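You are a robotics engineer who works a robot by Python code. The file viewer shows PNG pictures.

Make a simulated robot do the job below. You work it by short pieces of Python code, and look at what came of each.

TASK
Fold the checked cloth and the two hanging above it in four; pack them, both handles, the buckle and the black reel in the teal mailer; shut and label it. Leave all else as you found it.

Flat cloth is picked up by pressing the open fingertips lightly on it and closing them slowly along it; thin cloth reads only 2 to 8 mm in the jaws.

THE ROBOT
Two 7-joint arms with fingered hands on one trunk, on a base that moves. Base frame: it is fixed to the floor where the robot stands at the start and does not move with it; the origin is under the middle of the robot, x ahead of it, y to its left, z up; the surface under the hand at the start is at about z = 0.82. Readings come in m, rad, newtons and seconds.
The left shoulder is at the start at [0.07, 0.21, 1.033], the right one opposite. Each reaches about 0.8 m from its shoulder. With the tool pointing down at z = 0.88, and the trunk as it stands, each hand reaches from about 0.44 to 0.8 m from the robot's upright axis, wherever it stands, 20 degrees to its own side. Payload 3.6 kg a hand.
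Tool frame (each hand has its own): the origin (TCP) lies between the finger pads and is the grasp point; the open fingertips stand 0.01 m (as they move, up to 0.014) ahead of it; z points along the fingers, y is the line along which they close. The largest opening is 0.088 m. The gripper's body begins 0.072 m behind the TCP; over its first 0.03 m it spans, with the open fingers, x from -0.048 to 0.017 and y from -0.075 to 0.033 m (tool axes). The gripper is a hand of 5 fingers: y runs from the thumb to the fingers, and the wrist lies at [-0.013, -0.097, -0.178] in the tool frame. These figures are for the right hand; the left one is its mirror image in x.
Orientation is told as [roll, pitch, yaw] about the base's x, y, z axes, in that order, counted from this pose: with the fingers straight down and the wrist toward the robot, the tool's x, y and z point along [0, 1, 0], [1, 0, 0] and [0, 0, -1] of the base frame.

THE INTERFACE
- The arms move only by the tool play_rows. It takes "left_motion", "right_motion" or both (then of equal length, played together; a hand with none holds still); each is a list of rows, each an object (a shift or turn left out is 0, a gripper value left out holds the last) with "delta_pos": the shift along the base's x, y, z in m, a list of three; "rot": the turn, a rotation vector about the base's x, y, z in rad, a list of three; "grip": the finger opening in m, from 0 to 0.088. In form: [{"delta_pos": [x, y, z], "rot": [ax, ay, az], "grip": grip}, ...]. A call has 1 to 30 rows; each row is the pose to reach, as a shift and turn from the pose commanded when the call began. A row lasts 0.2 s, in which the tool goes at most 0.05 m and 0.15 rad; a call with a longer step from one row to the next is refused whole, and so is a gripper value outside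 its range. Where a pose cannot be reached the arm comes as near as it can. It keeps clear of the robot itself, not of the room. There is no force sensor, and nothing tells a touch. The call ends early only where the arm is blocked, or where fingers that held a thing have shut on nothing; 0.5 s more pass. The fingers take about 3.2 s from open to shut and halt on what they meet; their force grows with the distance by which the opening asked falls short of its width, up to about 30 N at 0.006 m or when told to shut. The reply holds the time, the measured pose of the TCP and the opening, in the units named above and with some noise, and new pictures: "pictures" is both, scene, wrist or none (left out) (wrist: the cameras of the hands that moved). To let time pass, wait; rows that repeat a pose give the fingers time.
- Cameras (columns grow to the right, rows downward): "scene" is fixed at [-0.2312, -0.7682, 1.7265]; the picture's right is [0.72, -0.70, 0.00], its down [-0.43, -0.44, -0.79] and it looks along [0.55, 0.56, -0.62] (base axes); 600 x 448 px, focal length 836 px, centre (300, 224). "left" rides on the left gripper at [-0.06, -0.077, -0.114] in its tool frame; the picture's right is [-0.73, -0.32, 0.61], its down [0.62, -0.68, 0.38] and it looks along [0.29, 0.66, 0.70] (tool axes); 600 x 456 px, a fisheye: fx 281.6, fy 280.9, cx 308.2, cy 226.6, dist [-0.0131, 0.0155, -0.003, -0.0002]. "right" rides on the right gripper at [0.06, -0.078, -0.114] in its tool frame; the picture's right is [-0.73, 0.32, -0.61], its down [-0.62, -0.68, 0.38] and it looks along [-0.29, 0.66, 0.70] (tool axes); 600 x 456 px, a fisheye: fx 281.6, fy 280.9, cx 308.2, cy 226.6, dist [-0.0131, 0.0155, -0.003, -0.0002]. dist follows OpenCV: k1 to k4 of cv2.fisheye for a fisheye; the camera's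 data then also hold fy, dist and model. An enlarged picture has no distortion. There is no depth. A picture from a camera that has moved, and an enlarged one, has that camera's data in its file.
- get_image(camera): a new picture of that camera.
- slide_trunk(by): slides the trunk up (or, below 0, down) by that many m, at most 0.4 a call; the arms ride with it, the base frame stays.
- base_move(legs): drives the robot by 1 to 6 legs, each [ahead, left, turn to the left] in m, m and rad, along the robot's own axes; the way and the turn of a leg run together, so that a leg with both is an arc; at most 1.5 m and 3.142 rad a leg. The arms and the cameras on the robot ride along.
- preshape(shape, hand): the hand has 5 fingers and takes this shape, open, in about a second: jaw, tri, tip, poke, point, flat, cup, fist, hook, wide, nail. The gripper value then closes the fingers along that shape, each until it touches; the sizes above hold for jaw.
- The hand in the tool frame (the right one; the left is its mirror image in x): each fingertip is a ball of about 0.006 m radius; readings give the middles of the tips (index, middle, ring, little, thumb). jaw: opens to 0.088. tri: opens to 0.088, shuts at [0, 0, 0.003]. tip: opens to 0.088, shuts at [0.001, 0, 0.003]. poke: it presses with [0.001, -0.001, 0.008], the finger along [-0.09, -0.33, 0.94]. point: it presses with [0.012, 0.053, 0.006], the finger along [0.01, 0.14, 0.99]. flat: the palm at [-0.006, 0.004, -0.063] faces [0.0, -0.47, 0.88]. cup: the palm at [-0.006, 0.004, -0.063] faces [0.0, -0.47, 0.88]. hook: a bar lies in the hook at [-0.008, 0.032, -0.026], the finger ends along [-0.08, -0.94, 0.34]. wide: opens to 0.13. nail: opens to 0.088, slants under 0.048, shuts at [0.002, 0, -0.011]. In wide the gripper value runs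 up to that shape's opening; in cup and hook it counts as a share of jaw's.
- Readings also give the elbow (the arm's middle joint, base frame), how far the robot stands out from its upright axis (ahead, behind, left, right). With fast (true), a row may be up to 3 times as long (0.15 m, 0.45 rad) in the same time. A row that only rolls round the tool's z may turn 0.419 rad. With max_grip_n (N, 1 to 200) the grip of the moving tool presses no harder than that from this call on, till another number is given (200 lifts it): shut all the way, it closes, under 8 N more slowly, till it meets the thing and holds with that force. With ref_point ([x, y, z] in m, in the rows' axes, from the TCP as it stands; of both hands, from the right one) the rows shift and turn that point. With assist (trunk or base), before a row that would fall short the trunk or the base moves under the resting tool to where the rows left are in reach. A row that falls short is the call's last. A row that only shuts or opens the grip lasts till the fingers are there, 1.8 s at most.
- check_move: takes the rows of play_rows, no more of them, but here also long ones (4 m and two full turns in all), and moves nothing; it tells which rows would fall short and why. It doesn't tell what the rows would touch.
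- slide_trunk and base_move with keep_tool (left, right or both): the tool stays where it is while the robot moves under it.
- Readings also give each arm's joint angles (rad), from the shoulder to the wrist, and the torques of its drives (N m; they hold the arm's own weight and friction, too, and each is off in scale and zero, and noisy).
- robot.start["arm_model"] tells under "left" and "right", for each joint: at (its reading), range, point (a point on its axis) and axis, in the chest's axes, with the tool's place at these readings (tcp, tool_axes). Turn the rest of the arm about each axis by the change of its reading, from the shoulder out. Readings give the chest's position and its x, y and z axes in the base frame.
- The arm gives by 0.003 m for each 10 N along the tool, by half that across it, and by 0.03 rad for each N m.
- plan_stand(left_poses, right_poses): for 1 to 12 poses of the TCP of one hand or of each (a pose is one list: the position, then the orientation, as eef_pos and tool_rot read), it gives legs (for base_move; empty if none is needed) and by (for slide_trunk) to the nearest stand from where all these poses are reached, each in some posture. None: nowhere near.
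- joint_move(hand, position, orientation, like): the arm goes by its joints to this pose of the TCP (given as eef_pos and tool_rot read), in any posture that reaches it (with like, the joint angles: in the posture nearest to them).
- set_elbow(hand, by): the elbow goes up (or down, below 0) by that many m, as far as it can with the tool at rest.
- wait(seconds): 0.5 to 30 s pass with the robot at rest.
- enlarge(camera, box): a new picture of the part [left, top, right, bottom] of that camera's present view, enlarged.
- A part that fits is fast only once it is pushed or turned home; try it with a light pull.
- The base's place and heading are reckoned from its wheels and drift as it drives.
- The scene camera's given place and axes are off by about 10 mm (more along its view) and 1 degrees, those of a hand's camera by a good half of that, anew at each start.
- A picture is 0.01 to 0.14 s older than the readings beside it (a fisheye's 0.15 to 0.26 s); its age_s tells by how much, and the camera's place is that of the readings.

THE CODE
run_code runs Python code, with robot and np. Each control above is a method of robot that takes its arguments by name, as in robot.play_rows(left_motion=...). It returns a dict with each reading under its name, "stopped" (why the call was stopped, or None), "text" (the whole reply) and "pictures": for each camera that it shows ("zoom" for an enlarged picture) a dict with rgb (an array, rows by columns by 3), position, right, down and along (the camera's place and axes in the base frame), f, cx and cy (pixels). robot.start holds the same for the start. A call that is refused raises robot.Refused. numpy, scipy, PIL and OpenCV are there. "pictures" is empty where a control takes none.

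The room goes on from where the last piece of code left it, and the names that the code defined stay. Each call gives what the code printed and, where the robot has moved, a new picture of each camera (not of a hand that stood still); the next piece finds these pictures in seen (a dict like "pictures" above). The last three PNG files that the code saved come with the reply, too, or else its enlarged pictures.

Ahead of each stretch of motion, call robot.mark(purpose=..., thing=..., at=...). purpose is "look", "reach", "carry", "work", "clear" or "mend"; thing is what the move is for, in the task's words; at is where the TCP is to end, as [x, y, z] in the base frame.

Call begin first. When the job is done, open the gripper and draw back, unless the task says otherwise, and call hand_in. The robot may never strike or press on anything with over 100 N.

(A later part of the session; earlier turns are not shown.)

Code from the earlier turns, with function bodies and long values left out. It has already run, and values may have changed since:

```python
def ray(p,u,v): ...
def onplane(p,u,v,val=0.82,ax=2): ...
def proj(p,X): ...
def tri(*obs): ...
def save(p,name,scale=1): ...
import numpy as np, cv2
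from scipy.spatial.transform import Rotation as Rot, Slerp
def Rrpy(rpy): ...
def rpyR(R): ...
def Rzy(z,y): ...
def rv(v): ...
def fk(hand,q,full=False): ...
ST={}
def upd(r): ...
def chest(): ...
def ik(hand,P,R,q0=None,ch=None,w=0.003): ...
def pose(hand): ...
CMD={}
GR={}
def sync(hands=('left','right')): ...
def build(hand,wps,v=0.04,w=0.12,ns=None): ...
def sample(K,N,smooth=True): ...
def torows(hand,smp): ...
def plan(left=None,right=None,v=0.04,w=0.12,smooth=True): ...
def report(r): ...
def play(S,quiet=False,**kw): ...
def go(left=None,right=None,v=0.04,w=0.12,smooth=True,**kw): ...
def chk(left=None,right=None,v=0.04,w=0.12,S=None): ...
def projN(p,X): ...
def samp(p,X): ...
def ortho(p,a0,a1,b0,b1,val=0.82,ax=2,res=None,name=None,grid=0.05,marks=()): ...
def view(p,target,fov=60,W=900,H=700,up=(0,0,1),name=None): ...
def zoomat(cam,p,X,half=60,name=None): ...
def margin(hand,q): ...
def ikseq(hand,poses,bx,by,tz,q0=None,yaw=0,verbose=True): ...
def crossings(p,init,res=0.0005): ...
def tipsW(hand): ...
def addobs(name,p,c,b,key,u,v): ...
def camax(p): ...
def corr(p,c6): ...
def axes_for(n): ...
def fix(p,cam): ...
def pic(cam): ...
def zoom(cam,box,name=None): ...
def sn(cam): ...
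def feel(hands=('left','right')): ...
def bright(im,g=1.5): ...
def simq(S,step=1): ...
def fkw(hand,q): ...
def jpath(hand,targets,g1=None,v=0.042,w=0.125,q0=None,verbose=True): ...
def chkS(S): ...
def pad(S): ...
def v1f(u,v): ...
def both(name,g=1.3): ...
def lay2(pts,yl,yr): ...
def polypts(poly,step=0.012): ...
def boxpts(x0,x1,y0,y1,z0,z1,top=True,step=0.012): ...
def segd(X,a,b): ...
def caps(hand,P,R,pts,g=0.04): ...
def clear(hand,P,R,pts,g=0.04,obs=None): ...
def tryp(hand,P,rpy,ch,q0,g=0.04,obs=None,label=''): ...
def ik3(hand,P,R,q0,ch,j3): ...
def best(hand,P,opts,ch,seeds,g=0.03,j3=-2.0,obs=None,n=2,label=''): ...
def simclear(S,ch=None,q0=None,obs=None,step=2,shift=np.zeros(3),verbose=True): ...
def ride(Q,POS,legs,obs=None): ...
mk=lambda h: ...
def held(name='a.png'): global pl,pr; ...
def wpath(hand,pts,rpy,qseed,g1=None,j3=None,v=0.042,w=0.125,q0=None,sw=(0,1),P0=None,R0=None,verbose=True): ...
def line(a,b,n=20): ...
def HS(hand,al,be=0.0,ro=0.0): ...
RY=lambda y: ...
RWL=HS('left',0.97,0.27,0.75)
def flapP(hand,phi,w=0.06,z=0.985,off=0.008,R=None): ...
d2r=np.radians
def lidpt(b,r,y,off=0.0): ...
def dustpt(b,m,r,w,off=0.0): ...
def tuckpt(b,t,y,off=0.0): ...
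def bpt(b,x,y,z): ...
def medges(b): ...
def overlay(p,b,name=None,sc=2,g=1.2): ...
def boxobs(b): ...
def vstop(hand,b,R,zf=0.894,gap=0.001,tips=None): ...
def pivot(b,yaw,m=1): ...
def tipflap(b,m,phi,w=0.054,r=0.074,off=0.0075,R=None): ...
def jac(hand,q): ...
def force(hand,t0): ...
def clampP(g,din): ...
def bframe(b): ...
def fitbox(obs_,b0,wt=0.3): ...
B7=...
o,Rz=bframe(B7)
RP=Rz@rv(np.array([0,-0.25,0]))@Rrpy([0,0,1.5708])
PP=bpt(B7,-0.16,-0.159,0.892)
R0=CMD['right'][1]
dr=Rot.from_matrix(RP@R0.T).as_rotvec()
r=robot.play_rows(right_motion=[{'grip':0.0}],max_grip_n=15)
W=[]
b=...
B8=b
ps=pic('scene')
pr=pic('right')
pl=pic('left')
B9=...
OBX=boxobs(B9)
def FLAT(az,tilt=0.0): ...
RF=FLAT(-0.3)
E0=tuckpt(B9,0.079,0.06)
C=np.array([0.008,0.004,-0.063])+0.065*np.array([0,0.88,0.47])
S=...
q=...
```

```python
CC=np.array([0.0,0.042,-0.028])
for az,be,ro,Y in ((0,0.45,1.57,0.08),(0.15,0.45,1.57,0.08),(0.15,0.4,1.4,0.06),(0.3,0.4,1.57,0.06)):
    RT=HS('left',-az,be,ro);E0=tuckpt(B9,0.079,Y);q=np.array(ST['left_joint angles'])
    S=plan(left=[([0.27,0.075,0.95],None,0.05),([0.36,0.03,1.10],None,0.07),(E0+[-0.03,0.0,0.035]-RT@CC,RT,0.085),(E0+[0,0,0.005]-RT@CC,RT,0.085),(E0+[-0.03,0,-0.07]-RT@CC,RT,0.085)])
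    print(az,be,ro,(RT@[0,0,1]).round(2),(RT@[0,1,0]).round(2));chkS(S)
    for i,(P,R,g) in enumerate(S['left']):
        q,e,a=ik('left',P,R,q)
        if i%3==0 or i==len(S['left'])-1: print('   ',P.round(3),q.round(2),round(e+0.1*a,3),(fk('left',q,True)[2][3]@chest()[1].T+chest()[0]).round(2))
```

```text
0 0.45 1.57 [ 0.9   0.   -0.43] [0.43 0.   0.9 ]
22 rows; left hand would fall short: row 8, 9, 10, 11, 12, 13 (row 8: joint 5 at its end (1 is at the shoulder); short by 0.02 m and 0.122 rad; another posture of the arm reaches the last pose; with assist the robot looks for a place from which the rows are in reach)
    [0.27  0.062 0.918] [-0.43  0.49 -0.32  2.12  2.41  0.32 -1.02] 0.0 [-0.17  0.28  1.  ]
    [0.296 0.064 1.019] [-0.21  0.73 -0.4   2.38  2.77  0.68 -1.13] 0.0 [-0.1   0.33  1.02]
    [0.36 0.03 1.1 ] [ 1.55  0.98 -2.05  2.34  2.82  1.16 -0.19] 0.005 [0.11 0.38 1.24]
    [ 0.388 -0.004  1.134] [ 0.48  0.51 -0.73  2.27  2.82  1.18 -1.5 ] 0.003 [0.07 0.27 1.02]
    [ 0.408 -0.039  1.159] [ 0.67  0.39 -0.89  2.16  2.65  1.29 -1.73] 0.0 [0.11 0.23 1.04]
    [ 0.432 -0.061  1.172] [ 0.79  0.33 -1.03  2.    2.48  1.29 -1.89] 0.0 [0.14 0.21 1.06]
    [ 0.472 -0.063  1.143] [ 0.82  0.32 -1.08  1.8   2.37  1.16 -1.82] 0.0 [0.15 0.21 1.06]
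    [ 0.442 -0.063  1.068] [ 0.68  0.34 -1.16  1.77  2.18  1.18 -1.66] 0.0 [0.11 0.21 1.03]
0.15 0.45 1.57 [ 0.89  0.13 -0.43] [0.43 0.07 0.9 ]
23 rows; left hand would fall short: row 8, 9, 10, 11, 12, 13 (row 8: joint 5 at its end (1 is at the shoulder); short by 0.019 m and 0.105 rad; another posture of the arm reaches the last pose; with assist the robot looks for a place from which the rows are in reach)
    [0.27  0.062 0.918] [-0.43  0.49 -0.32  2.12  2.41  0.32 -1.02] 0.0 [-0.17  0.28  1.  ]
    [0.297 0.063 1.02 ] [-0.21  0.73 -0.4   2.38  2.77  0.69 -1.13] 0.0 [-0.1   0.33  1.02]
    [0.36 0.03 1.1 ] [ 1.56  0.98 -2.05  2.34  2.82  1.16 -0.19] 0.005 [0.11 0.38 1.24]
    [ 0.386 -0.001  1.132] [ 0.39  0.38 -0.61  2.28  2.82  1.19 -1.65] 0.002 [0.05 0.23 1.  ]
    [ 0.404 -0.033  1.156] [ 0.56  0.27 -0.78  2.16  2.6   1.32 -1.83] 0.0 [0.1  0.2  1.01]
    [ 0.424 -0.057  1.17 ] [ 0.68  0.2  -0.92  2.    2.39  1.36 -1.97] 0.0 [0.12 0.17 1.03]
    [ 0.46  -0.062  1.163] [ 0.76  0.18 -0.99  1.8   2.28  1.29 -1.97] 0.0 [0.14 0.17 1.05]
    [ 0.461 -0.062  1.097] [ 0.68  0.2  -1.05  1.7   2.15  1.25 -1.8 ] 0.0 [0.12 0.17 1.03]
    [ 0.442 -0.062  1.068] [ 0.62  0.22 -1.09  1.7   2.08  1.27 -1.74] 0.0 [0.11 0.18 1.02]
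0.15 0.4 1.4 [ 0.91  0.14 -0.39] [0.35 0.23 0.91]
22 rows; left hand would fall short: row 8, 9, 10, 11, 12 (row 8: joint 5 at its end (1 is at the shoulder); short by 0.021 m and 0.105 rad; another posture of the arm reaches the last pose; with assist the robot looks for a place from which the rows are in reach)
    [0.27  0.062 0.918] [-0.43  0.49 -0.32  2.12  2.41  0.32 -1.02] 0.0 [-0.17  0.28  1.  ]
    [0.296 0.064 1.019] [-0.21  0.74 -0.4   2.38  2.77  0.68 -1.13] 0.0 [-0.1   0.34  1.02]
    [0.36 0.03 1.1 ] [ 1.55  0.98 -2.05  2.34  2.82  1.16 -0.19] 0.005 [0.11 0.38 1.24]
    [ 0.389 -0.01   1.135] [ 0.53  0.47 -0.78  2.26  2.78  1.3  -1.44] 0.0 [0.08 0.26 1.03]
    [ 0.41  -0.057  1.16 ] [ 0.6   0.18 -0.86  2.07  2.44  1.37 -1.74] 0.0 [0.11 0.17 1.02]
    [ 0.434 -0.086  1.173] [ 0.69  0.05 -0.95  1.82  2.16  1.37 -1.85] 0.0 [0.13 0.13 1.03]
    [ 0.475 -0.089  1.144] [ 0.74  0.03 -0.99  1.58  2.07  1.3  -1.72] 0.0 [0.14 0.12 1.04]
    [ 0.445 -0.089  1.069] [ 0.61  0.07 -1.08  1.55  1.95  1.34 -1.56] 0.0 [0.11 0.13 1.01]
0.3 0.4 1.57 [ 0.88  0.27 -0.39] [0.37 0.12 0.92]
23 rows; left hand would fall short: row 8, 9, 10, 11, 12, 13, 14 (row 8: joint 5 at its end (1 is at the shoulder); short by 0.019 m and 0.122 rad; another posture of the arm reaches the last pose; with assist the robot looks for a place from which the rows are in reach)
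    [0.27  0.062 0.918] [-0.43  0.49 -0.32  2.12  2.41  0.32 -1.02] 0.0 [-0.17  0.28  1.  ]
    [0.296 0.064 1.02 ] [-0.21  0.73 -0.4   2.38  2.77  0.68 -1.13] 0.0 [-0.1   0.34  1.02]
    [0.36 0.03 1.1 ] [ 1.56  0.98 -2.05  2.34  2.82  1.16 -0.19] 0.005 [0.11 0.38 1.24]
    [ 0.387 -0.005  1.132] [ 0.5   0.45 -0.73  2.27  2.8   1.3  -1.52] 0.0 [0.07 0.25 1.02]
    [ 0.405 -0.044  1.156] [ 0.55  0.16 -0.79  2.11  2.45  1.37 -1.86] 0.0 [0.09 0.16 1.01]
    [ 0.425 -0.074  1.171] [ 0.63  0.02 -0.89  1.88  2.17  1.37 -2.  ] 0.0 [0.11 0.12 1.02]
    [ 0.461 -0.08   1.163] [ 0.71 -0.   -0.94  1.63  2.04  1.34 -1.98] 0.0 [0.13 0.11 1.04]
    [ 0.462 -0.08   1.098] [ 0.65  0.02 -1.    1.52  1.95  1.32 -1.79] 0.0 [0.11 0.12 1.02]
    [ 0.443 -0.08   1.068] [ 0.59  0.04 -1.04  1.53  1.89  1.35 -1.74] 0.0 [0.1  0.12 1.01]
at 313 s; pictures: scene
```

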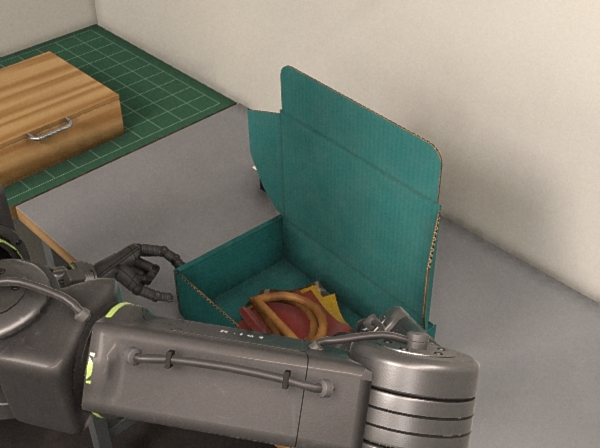

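```python
RT=HS('left',0.08,0.42,1.57);YT=0.09;E0=tuckpt(B9,0.079,YT)
PRE=E0+[-0.055,0.005,0.03]-RT@CC
smp=wpath('left',[[0.268,0.06,0.93],[0.31,0.04,1.04],PRE+[-0.02,0.02,-0.02],PRE],RT,[0.7,0.45,-0.9,2.1,2.55,1.15,-1.8],g1=0.085,j3=-0.9,verbose=False)
S={'left':smp};Sx=plan
W=[(E0+[-0.012,0,0.024]-RT@CC,RT,0.085),(E0+[0,0,0.008]-RT@CC,RT,0.085)]
S['left']=smp+W
simclear(S,obs=OBX);chkS(S);q=np.array(ST['left_joint angles'])
for i,(P,R,g) in enumerate(S['left']):
    q,e,a=ik('left',P,R,q);print('   ',P.round(3),q.round(2),round(g,3),clear('left',P,R,fk('left',q,True)[2]@chest()[1].T+chest()[0],g,OBX))
```

```text
e 0.0000
left maxerr 0.000 minmargin 0.19 q [ 0.59  0.23 -0.78  1.83  2.32  0.85 -2.01] el [0.1  0.18 1.02] {'box': (0.014, 'thumb', 0), 'tuck': (0.004, 'thumb', 13), 'lid': (0.0, 'thumb', 13)}
14 rows; every row is in reach
    [0.269 0.045 0.897] [-0.41  0.43 -0.34  2.05  2.29  0.25 -1.07] 0.047 {'box': (0.014, 'thumb')}
    [0.268 0.052 0.906] [-0.4   0.51 -0.36  2.08  2.3   0.28 -1.11] 0.051 {'box': (0.017, 'thumb')}
    [0.268 0.059 0.923] [-0.38  0.62 -0.38  2.14  2.31  0.31 -1.17] 0.056 {'box': (0.023, 'thumb')}
    [0.269 0.06  0.943] [-0.35  0.7  -0.41  2.2   2.32  0.36 -1.24] 0.061 {'box': (0.026, 'thumb')}
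    [0.275 0.057 0.967] [-0.3   0.75 -0.45  2.25  2.33  0.42 -1.32] 0.065 {'box': (0.032, 'thumb')}
    [0.288 0.051 0.998] [-0.22  0.77 -0.49  2.3   2.34  0.49 -1.42] 0.07 {'box': (0.049, 'thumb')}
    [0.305 0.043 1.031] [-0.11  0.74 -0.54  2.32  2.35  0.57 -1.52] 0.075 {}
    [0.326 0.03  1.066] [ 0.02  0.68 -0.6   2.33  2.37  0.66 -1.65] 0.079 {}
    [0.349 0.013 1.095] [ 0.14  0.58 -0.65  2.3   2.37  0.75 -1.77] 0.084 {}
    [ 0.372 -0.005  1.119] [ 0.27  0.48 -0.7   2.24  2.38  0.83 -1.88] 0.085 {}
    [ 0.396 -0.026  1.145] [ 0.4   0.38 -0.75  2.17  2.38  0.91 -2.01] 0.085 {'tuck': (0.04, 'fing')}
    [ 0.419 -0.049  1.168] [ 0.52  0.27 -0.8   2.07  2.37  0.99 -2.14] 0.085 {'tuck': (0.027, 'fing')}
    [ 0.462 -0.054  1.162] [ 0.59  0.23 -0.78  1.89  2.36  0.9  -2.07] 0.085 {'lid': (0.013, 'thumb'), 'tuck': (0.012, 'thumb')}
    [ 0.474 -0.054  1.146] [ 0.59  0.23 -0.78  1.83  2.32  0.85 -2.01] 0.085 {'lid': (0.0, 'thumb'), 'tuck': (0.004, 'thumb')}
at 313 s; pictures: scene
```

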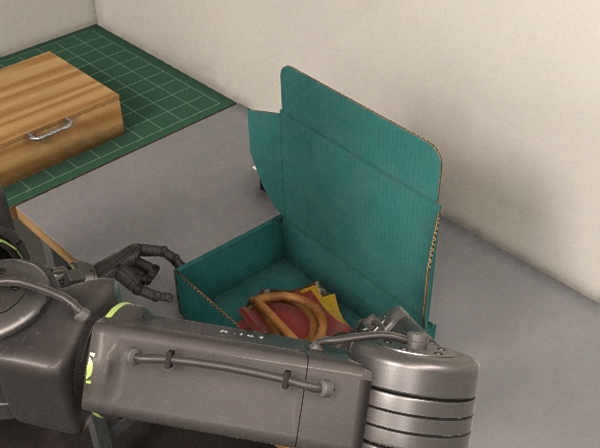

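```python
robot.mark(purpose='reach',thing='teal mailer',at=list(E0-RT@CC))
play({'left':smp})
r=robot.preshape(shape='jaw',hand='left');upd(r);GR['left']=0.086;print(ST['left_width'])
S=plan(left=[(E0+[-0.014,0,0.024]-RT@CC,RT,0.086,2),(E0+[-0.004,0,0.009]-RT@CC,RT,0.086,2)]);play(S);feel()
ps=pic('scene');pl=pic('left');zoomat('scene',ps,E0+[0,0,-0.04],60,'a.png');zoomat('left',pl,E0+[0,0,-0.01],70,'b.png');pr=pic('right');zoomat('right',pr,E0+[-0.02,0,-0.03],45,'c.png');
```

```text
t=317.0 stopped=None
 left p=[ 0.4193 -0.0482  1.1681] rpy=[-0.007 -1.143 -0.08 ] w=0.0811 err=[ 0.0001  0.0007 -0.0001] q=[ 0.55  0.3  -0.82  2.08  2.39  1.02 -2.11]
 right p=[ 0.2996 -0.2952  0.8915] rpy=[-0.251  0.003  1.573] w=0.0034 err=[-0.0004 -0.0001  0.    ] q=[ 1.62  1.03 -2.28  1.81 -0.94  0.39  1.64]
0.0876
t=320.1 stopped=None
 left p=[ 0.4701 -0.0532  1.1472] rpy=[-0.007 -1.143 -0.079] w=0.0781 err=[-0.0001  0.0007 -0.    ] q=[ 0.59  0.26 -0.79  1.86  2.35  0.88 -2.01]
 right p=[ 0.2994 -0.2952  0.8917] rpy=[-0.251  0.003  1.574] w=0.0021 err=[-0.0006 -0.0001  0.0002] q=[ 1.62  1.03 -2.28  1.82 -0.95  0.39  1.64]
left cmd [ 0.4702 -0.0539  1.1472] err [-0.0001  0.0007 -0.    ] w 0.0781 tq [14.01, 0.47, 2.46, 7.33, -0.63, -0.24, 0.45]
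    tips [[-0.0047, 0.0468, 0.0023], [0.0083, 0.0489, 0.003], [-0.0002, -0.0494, 0.0008]] lowest [1.1828 1.1844 1.1858 1.1913 1.0959]
right cmd [ 0.3    -0.2951  0.8915] err [-0.0006 -0.0001  0.0002] w 0.0021 tq [11.24, 0.04, 4.91, 0.58, 0.23, -0.42, 0.25]
    tips [[0.0037, 0.008, 0.0033], [-0.0088, 0.0074, 0.0041], [0.0004, -0.0097, 0.0025]] lowest [0.8816 0.8839 0.8904 0.9045 0.8832]
at 321 s; pictures: scene, left, a.png, b.png, c.png
```

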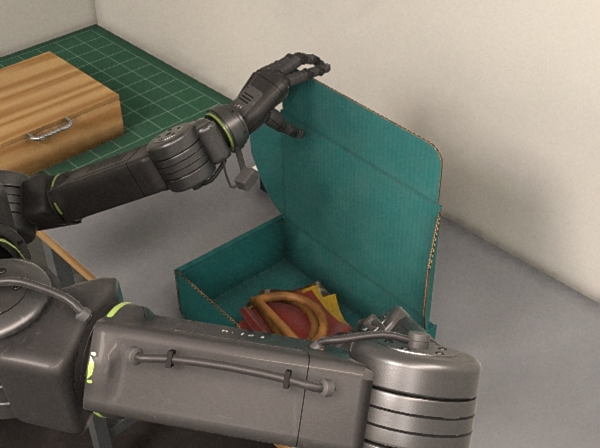

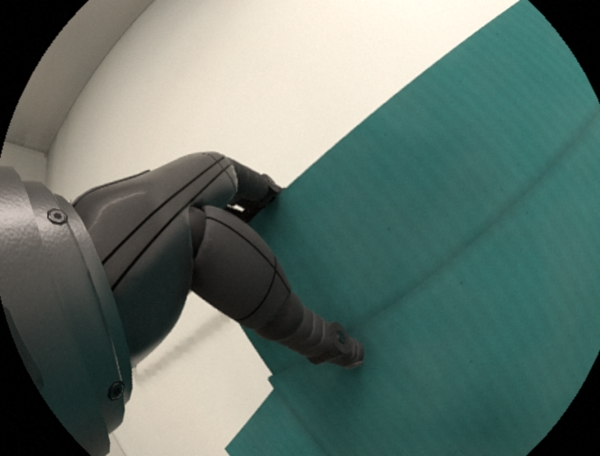

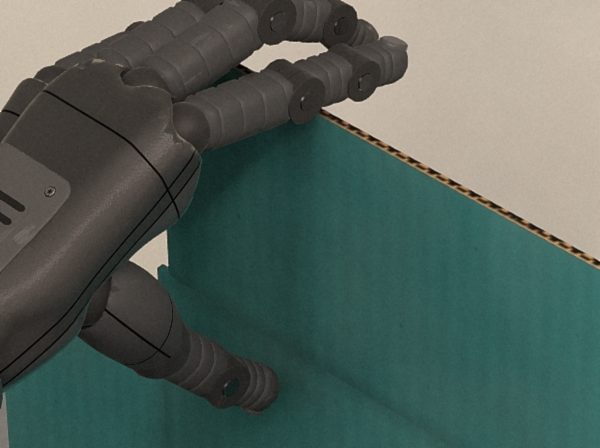

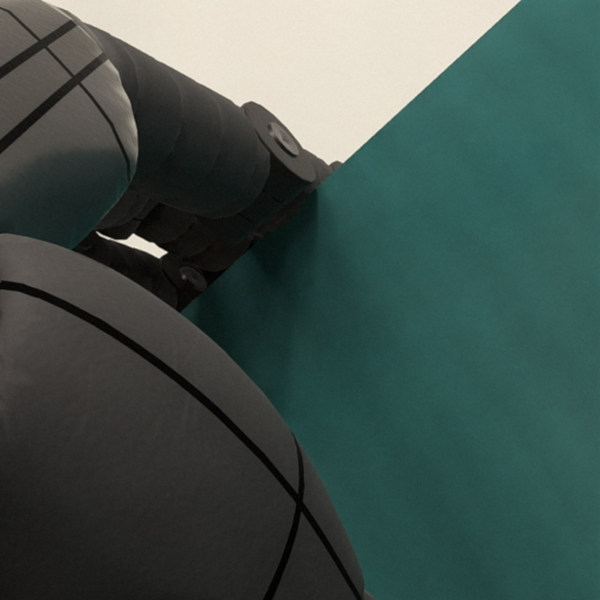

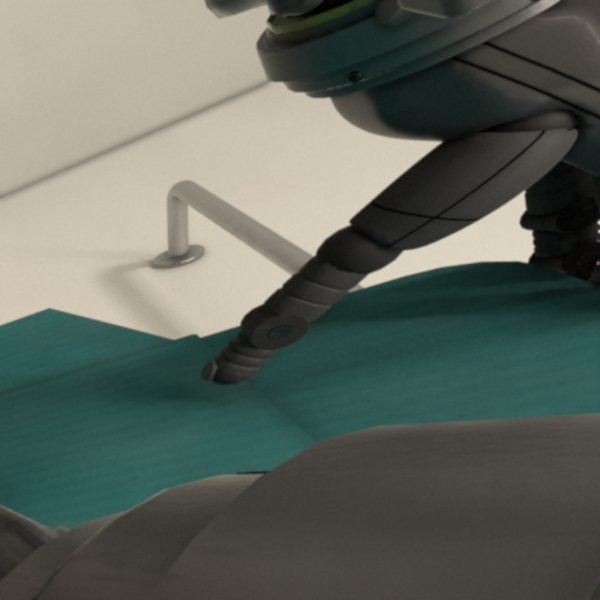

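```python
TL1=np.array(ST['left_joint torques']);ex=bframe(B9)[1][:,0]
def edgeP(dx,dz): return E0+dx*ex+[0,0,dz]-RT@CC
robot.mark(purpose='work',thing='teal mailer',at=list(edgeP(-0.035,-0.09)))
S=plan(left=[(edgeP(-0.012,0.002),RT,0.086,2),(edgeP(-0.035,-0.004),RT,0.086,2),(edgeP(-0.042,-0.016),RT,0.086,2),(edgeP(-0.042,-0.028),RT,0.086,2)]);play(S);feel();print(force('left',TL1))
ps=pic('scene');pl=pic('left');pr=pic('right');b=B9.copy();b[3]=d2r(-5);b[6]=d2r(52);overlay(ps,b,'a.png');zoomat('scene',ps,E0+[0,0,-0.05],70,'b.png');
```

```text
t=322.8 stopped=None
 left p=[ 0.4306 -0.0509  1.1138] rpy=[-0.007 -1.154 -0.079] w=0.0777 err=[-0.0016  0.001   0.0036] q=[ 0.46  0.29 -0.83  1.95  2.2   0.89 -1.94]
 right p=[ 0.2992 -0.2949  0.8919] rpy=[-0.253  0.004  1.573] w=0.0025 err=[-0.0008  0.0002  0.0004] q=[ 1.62  1.03 -2.28  1.81 -0.94  0.39  1.64]
left cmd [ 0.4322 -0.0519  1.1102] err [-0.0016  0.001   0.0036] w 0.0777 tq [7.35, 2.92, 1.21, 4.8, 0.26, 0.04, 0.33]
    tips [[-0.0049, 0.0415, 0.0042], [0.0083, 0.0489, 0.003], [-0.0002, -0.0494, 0.0008]] lowest [1.1441 1.1513 1.1531 1.1538 1.0623]
right cmd [ 0.3    -0.2951  0.8915] err [-0.0008  0.0002  0.0004] w 0.0025 tq [9.89, -0.39, 4.9, 0.03, 0.26, -0.24, 0.22]
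    tips [[0.006, 0.007, 0.0045], [-0.0089, 0.007, 0.0035], [0.0004, -0.0097, 0.0025]] lowest [0.88   0.8847 0.8911 0.9048 0.8834]
[-3.5  0.6 -7.6]
at 325 s; pictures: scene, left, a.png, b.png
```

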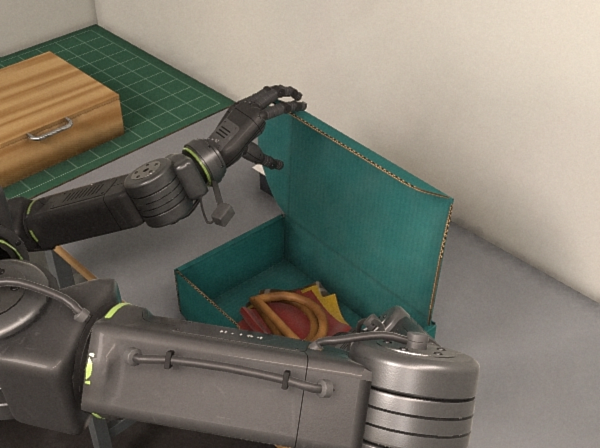

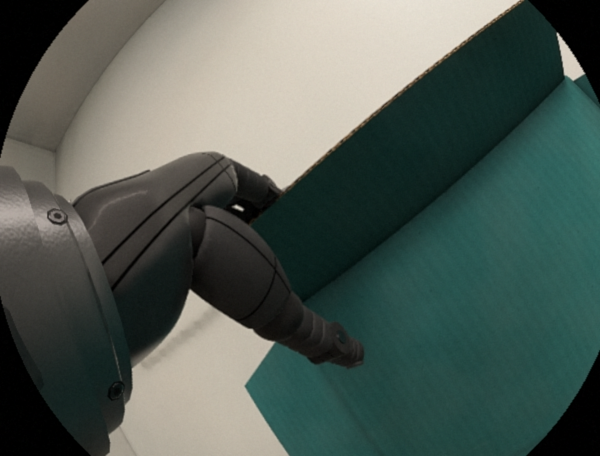

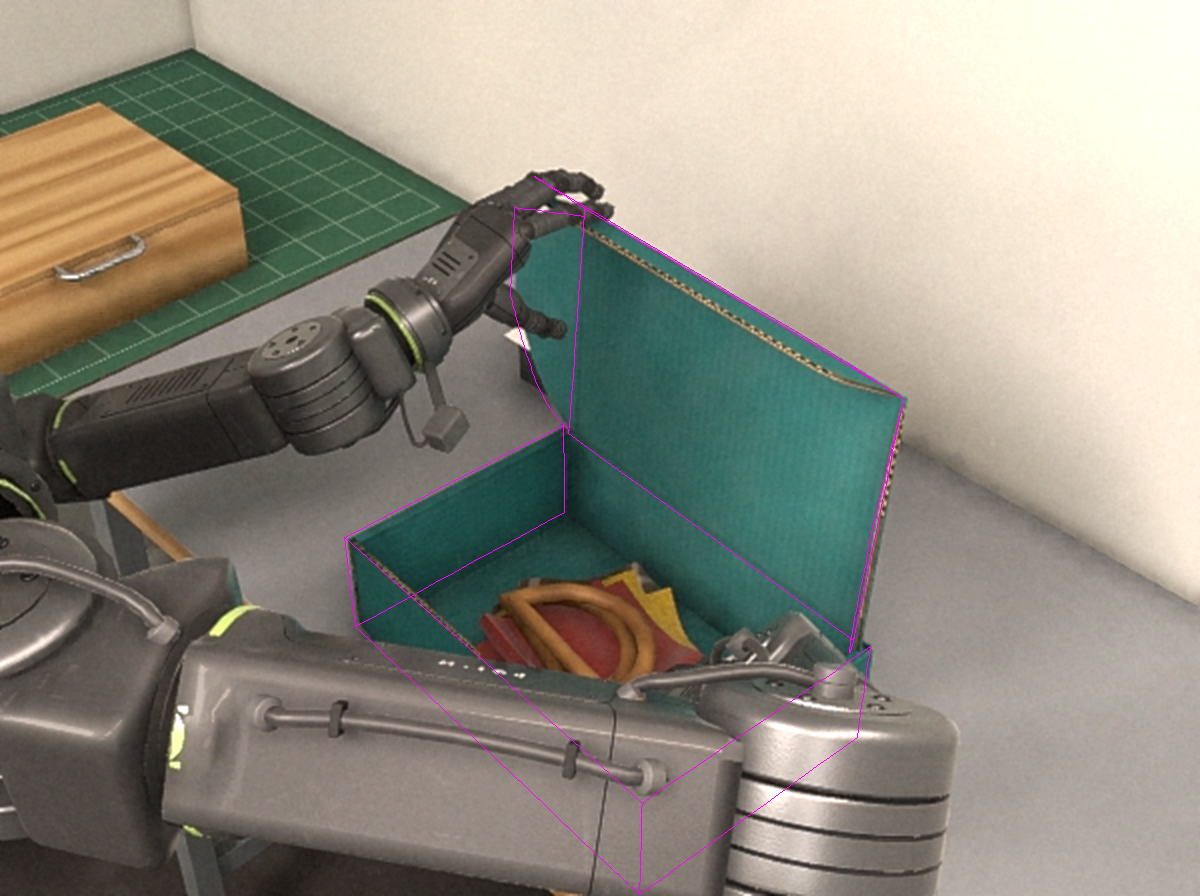

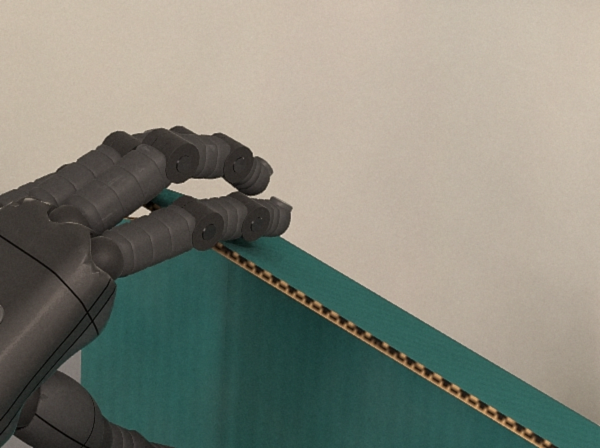

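```python
S=plan(left=[(edgeP(-0.038,-0.05),RT,0.086,2),(edgeP(-0.03,-0.075),RT,0.086,2),(edgeP(-0.022,-0.097),RT,0.086,2)]);chkS(S);play(S);feel();print(force('left',TL1))
ps=pic('scene');pl=pic('left');pr=pic('right');b=B9.copy();b[3]=d2r(-15);b[6]=d2r(120);overlay(ps,b,'a.png');overlay(pl,b,'b.png');
```

```text
6 rows; every row is in reach
t=329.2 stopped=None
 left p=[ 0.4503 -0.0521  1.0453] rpy=[-0.005 -1.159 -0.08 ] w=0.0788 err=[-0.0019  0.0008  0.0041] q=[ 0.41  0.27 -0.84  1.72  1.94  0.78 -1.64]
 right p=[ 0.2993 -0.295   0.8917] rpy=[-0.251  0.002  1.571] w=0.0025 err=[-0.0007  0.0001  0.0002] q=[ 1.62  1.03 -2.28  1.81 -0.94  0.39  1.64]
left cmd [ 0.4522 -0.0529  1.0412] err [-0.0019  0.0008  0.0041] w 0.0788 tq [7.01, 1.85, 1.1, 4.89, 0.45, -0.07, 0.36]
    tips [[-0.0043, 0.0469, 0.0035], [0.0083, 0.0489, 0.003], [-0.0002, -0.0494, 0.0008]] lowest [1.0809 1.0829 1.0847 1.0867 0.9937]
right cmd [ 0.3    -0.2951  0.8915] err [-0.0007  0.0001  0.0002] w 0.0025 tq [11.0, 0.18, 5.21, 0.4, 0.19, -0.38, 0.1]
    tips [[0.006, 0.007, 0.0045], [-0.0089, 0.007, 0.0035], [0.0004, -0.0097, 0.0025]] lowest [0.8798 0.8845 0.8909 0.9051 0.8832]
[-5.7  1.6 -8.5]
at 331 s; pictures: scene, left, a.png, b.png
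```

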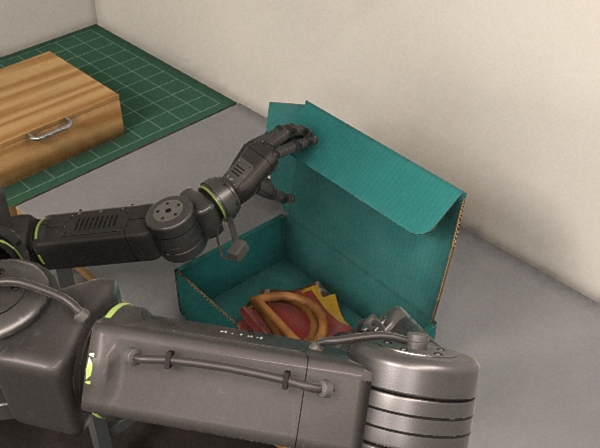

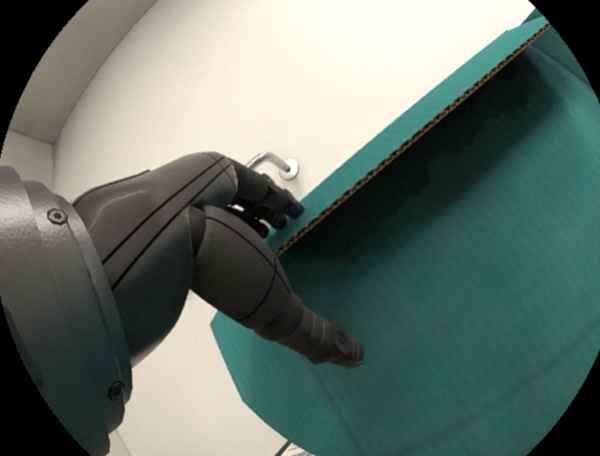

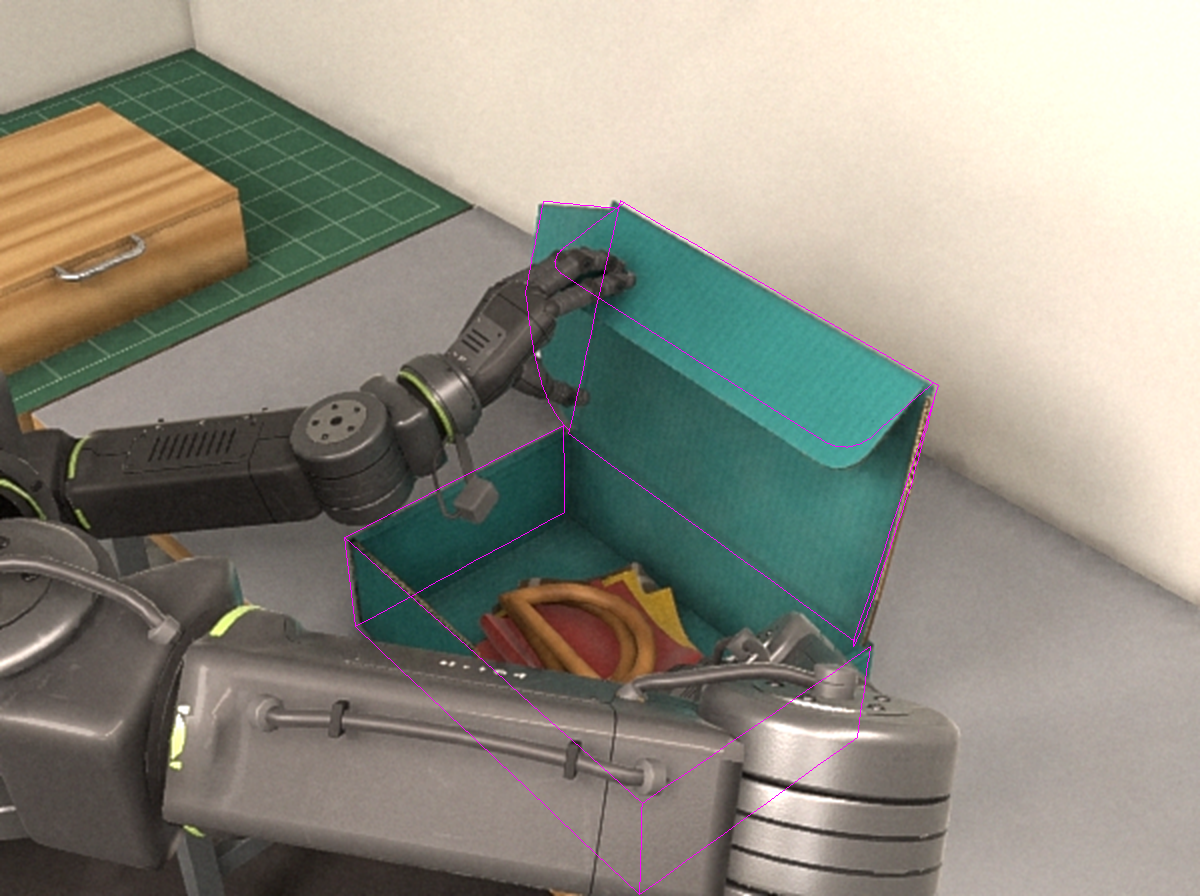

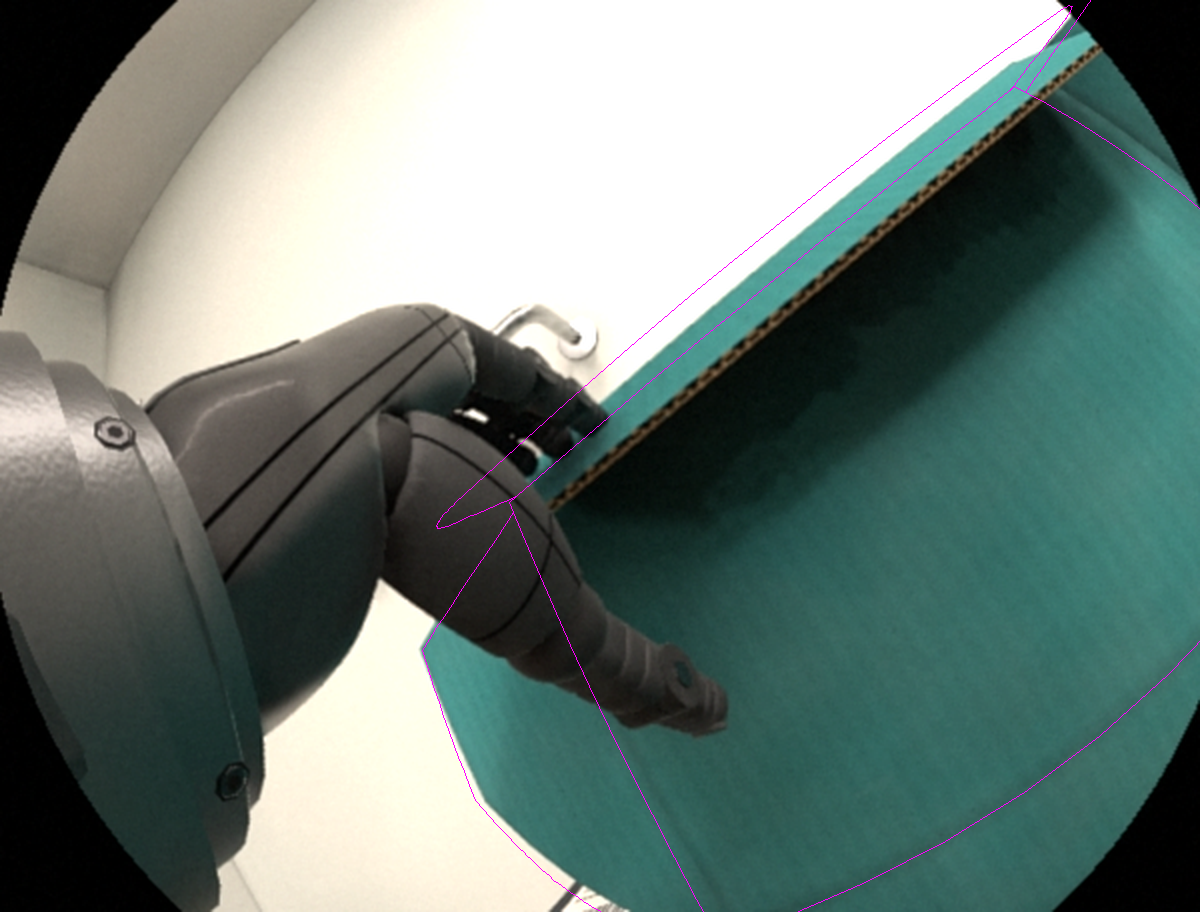

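```python
dr=Rot.from_matrix(RWL@RT.T).as_rotvec()
S=plan(left=[(edgeP(-0.055,-0.055),RT,0.086,3),(edgeP(-0.115,-0.035)+[0,0.02,0],RT,0.086,3),([0.36,0.07,1.06],rv(0.5*dr)@RT,0.08,5),([0.44,0.14,0.99],RWL,0.07,6)])
b=B9.copy();b[6]=d2r(75);OBX=boxobs(b);simclear(S,obs=OBX)
if chkS(S):
    robot.mark(purpose='reach',thing='teal mailer',at=[0.44,0.14,0.99])
    play(S);r=robot.preshape(shape='poke',hand='left');upd(r);GR['left']=0;feel()
    ps=pic('scene');pl=pic('left');pr=pic('right');overlay(ps,b,'a.png');overlay(pl,b,'b.png');
```

```text
left maxerr 0.000 minmargin 0.27 q [ 0.15  0.44 -0.09  1.47  2.4  -0.48 -1.1 ] el [-0.01  0.26  0.99] {'lid': (-0.003, 'fing', 0), 'tuck': (-0.009, 'fing2', 0), 'dL': (0.021, 'fing', 0)}
17 rows; every row is in reach
t=336.9 stopped=None
 left p=[0.4394 0.1413 0.9913] rpy=[-1.213 -0.716  0.353] w=0.0673 err=[-0.0006  0.0013  0.0013] q=[ 0.14  0.39 -0.01  1.48  2.25 -0.54 -1.  ]
 right p=[ 0.3    -0.2951  0.8919] rpy=[-0.253  0.004  1.571] w=0.0027 err=[ 0.     -0.      0.0004] q=[ 1.62  1.03 -2.28  1.81 -0.94  0.39  1.64]
left cmd [0.44 0.14 0.99] err [-0.0006  0.0015  0.0012] w 0.0 tq [9.73, 6.57, 1.87, 8.54, 0.32, -0.19, 0.47]
    tips [[-0.0018, 0.0034, 0.0029], [0.008, -0.0035, -0.0371], [-0.0112, 0.0018, -0.0308]] lowest [0.9879 0.9871 0.9773 0.9699 1.0025]
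right cmd [ 0.3    -0.2951  0.8915] err [0.     0.0001 0.0003] w 0.0027 tq [9.93, -0.77, 4.96, 1.0, 0.27, -0.14, 0.16]
    tips [[0.0048, 0.0055, 0.0032], [-0.0098, 0.006, 0.0031], [-0.0004, -0.0113, 0.0034]] lowest [0.8815 0.8852 0.8902 0.9052 0.8826]
at 338 s; pictures: scene, left, a.png, b.png
```

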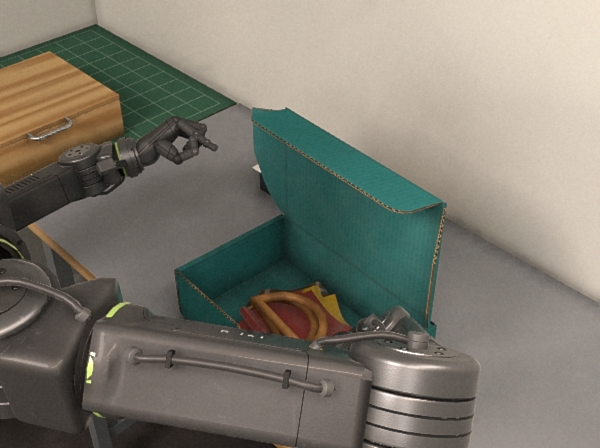

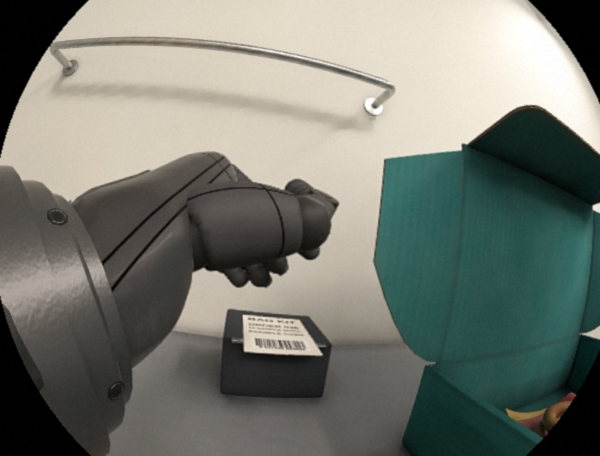

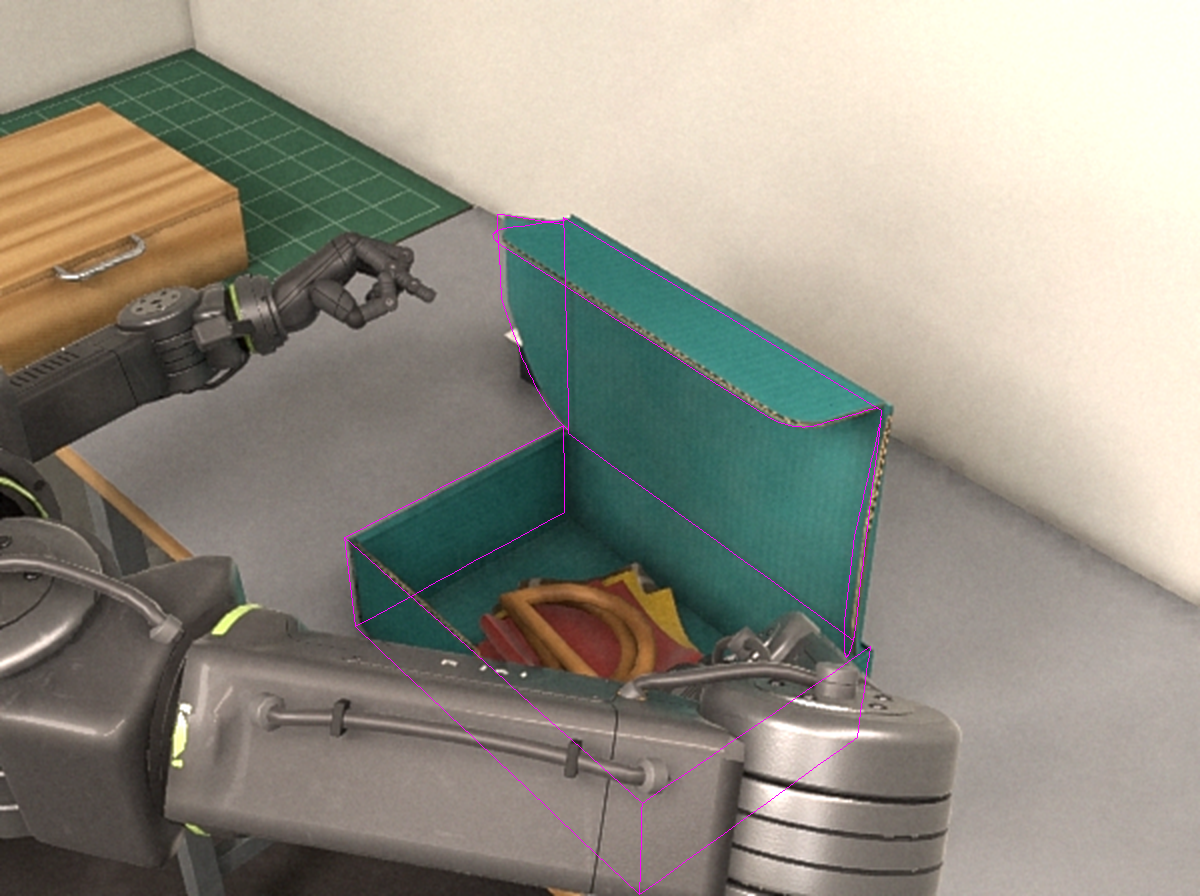

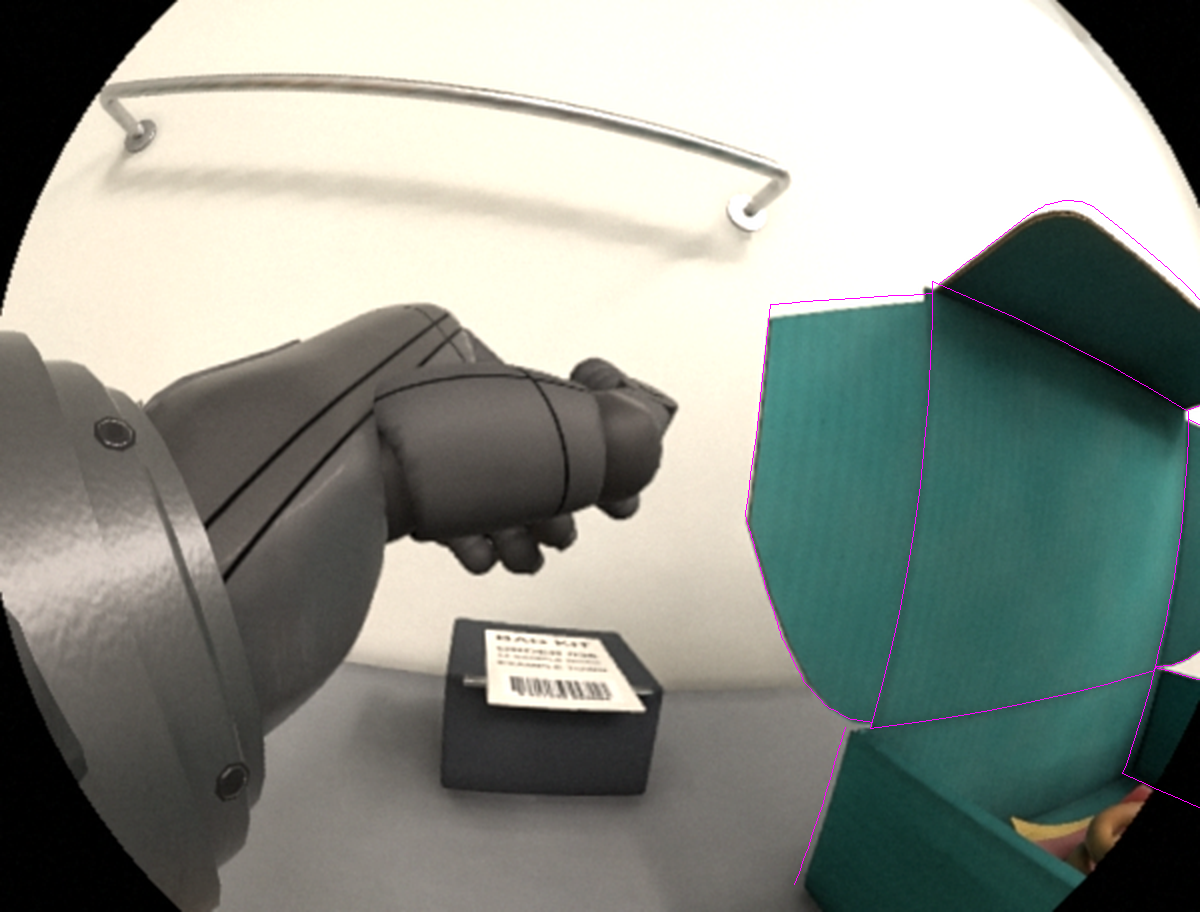

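```python
B10=fitbox([(ps,'FLt',175,269),(ps,'LR',445,203),(ps,'LL',286,107),(ps,'DL',253,108),(ps,'BRt',436,324),(ps,'TR',403,212),
 (pl,'DL',385,159),(pl,'LL',462,145),(pl,'BLt',425,366),(pl,'BLb',402,443),(pl,'TL',533,105),(pl,'BRt',583,335),(pr,'FRt',279,206),(pr,'FRb',188,242)],b);B10[4]=d2r(57)
def pivotp(b,yaw,X,Y):
    c=bpt(b,X,Y,0);b2=b.copy();b2[2]=yaw;b2[:2]+=(c-bpt(b2,X,Y,0))[:2];return b2
b0=B10.copy();b0[5]=0
W=[(tipflap(b0,1,0,w=0.105,off=0.012),RWL,0,4),(tipflap(b0,1,0,w=0.058,off=0.018),RWL,0,4)]
for a,yw,ld,al in ((8,-2.2,1,0.97),(20,-1.5,2,0.97),(33,-1.2,3,0.95),(46,-1.2,4,0.9)):
    b=pivotp(B10,d2r(yw),-0.16,-0.159);b[3]=d2r(ld);Rn=HS('left',al,0.28,0.74);W.append((tipflap(b,1,d2r(a),w=0.054,R=Rn),Rn,0,2))
for w_ in W: print(w_[0].round(3))
S=plan(left=W)
if chkS(S):
    robot.mark(purpose='work',thing='teal mailer',at=list(W[-1][0]))
    play(S);feel();ps=pic('scene');pl=pic('left');pr=pic('right');b[5]=d2r(35);overlay(ps,b,'a.png');overlay(pl,b,'b.png');
```

```text
box [ 0.4636 -0.1465] yaw -3.0 lid -1.3 dustR 57.2 dustL -1.8 tuck 77.9  [('FLt', 1.7), ('LR', 1.4), ('LL', 0.9), ('DL', 1.6), ('BRt', 1.1), ('TR', 1.9), ('DL', 2.4), ('LL', 2.8), ('BLt', 2.2), ('BLb', 1.4), ('TL', 3.3), ('BRt', 6.3), ('FRt', 3.0), ('FRb', 5.1)]
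[0.489 0.113 0.983]
[0.492 0.066 0.983]
[0.467 0.066 0.984]
[0.45  0.067 0.983]
[0.435 0.064 0.982]
[0.422 0.058 0.981]
16 rows; every row is in reach
t=342.3 stopped=None
 left p=[0.4218 0.0611 0.9825] rpy=[-1.196 -0.7    0.419] w=0.0000 err=[-0.0007  0.0031  0.0014] q=[ 0.05  0.27 -0.14  1.65  2.15 -0.28 -1.04]
 right p=[ 0.2994 -0.2955  0.8916] rpy=[-0.251  0.005  1.573] w=0.0029 err=[-0.0006 -0.0004  0.0001] q=[ 1.62  1.03 -2.28  1.81 -0.94  0.39  1.64]
left cmd [0.4225 0.058  0.9811] err [-0.0007  0.0031  0.0014] w 0.0 tq [7.64, 2.38, -0.65, 9.63, 0.08, -1.08, 0.43]
    tips [[-0.0021, 0.0025, 0.0026], [0.0079, -0.003, -0.0394], [-0.0046, -0.0029, -0.0339]] lowest [0.9789 0.98   0.9705 0.9632 0.9874]
right cmd [ 0.3    -0.2951  0.8915] err [-0.0006 -0.0004  0.0001] w 0.0029 tq [11.43, -1.37, 6.18, 1.78, 0.48, -0.66, 0.22]
    tips [[0.0028, 0.0048, 0.0028], [-0.0077, 0.0063, 0.0033], [-0.0004, -0.0113, 0.0034]] lowest [0.8822 0.8843 0.89   0.9051 0.8825]
at 342 s; pictures: scene, left, a.png, b.png
```

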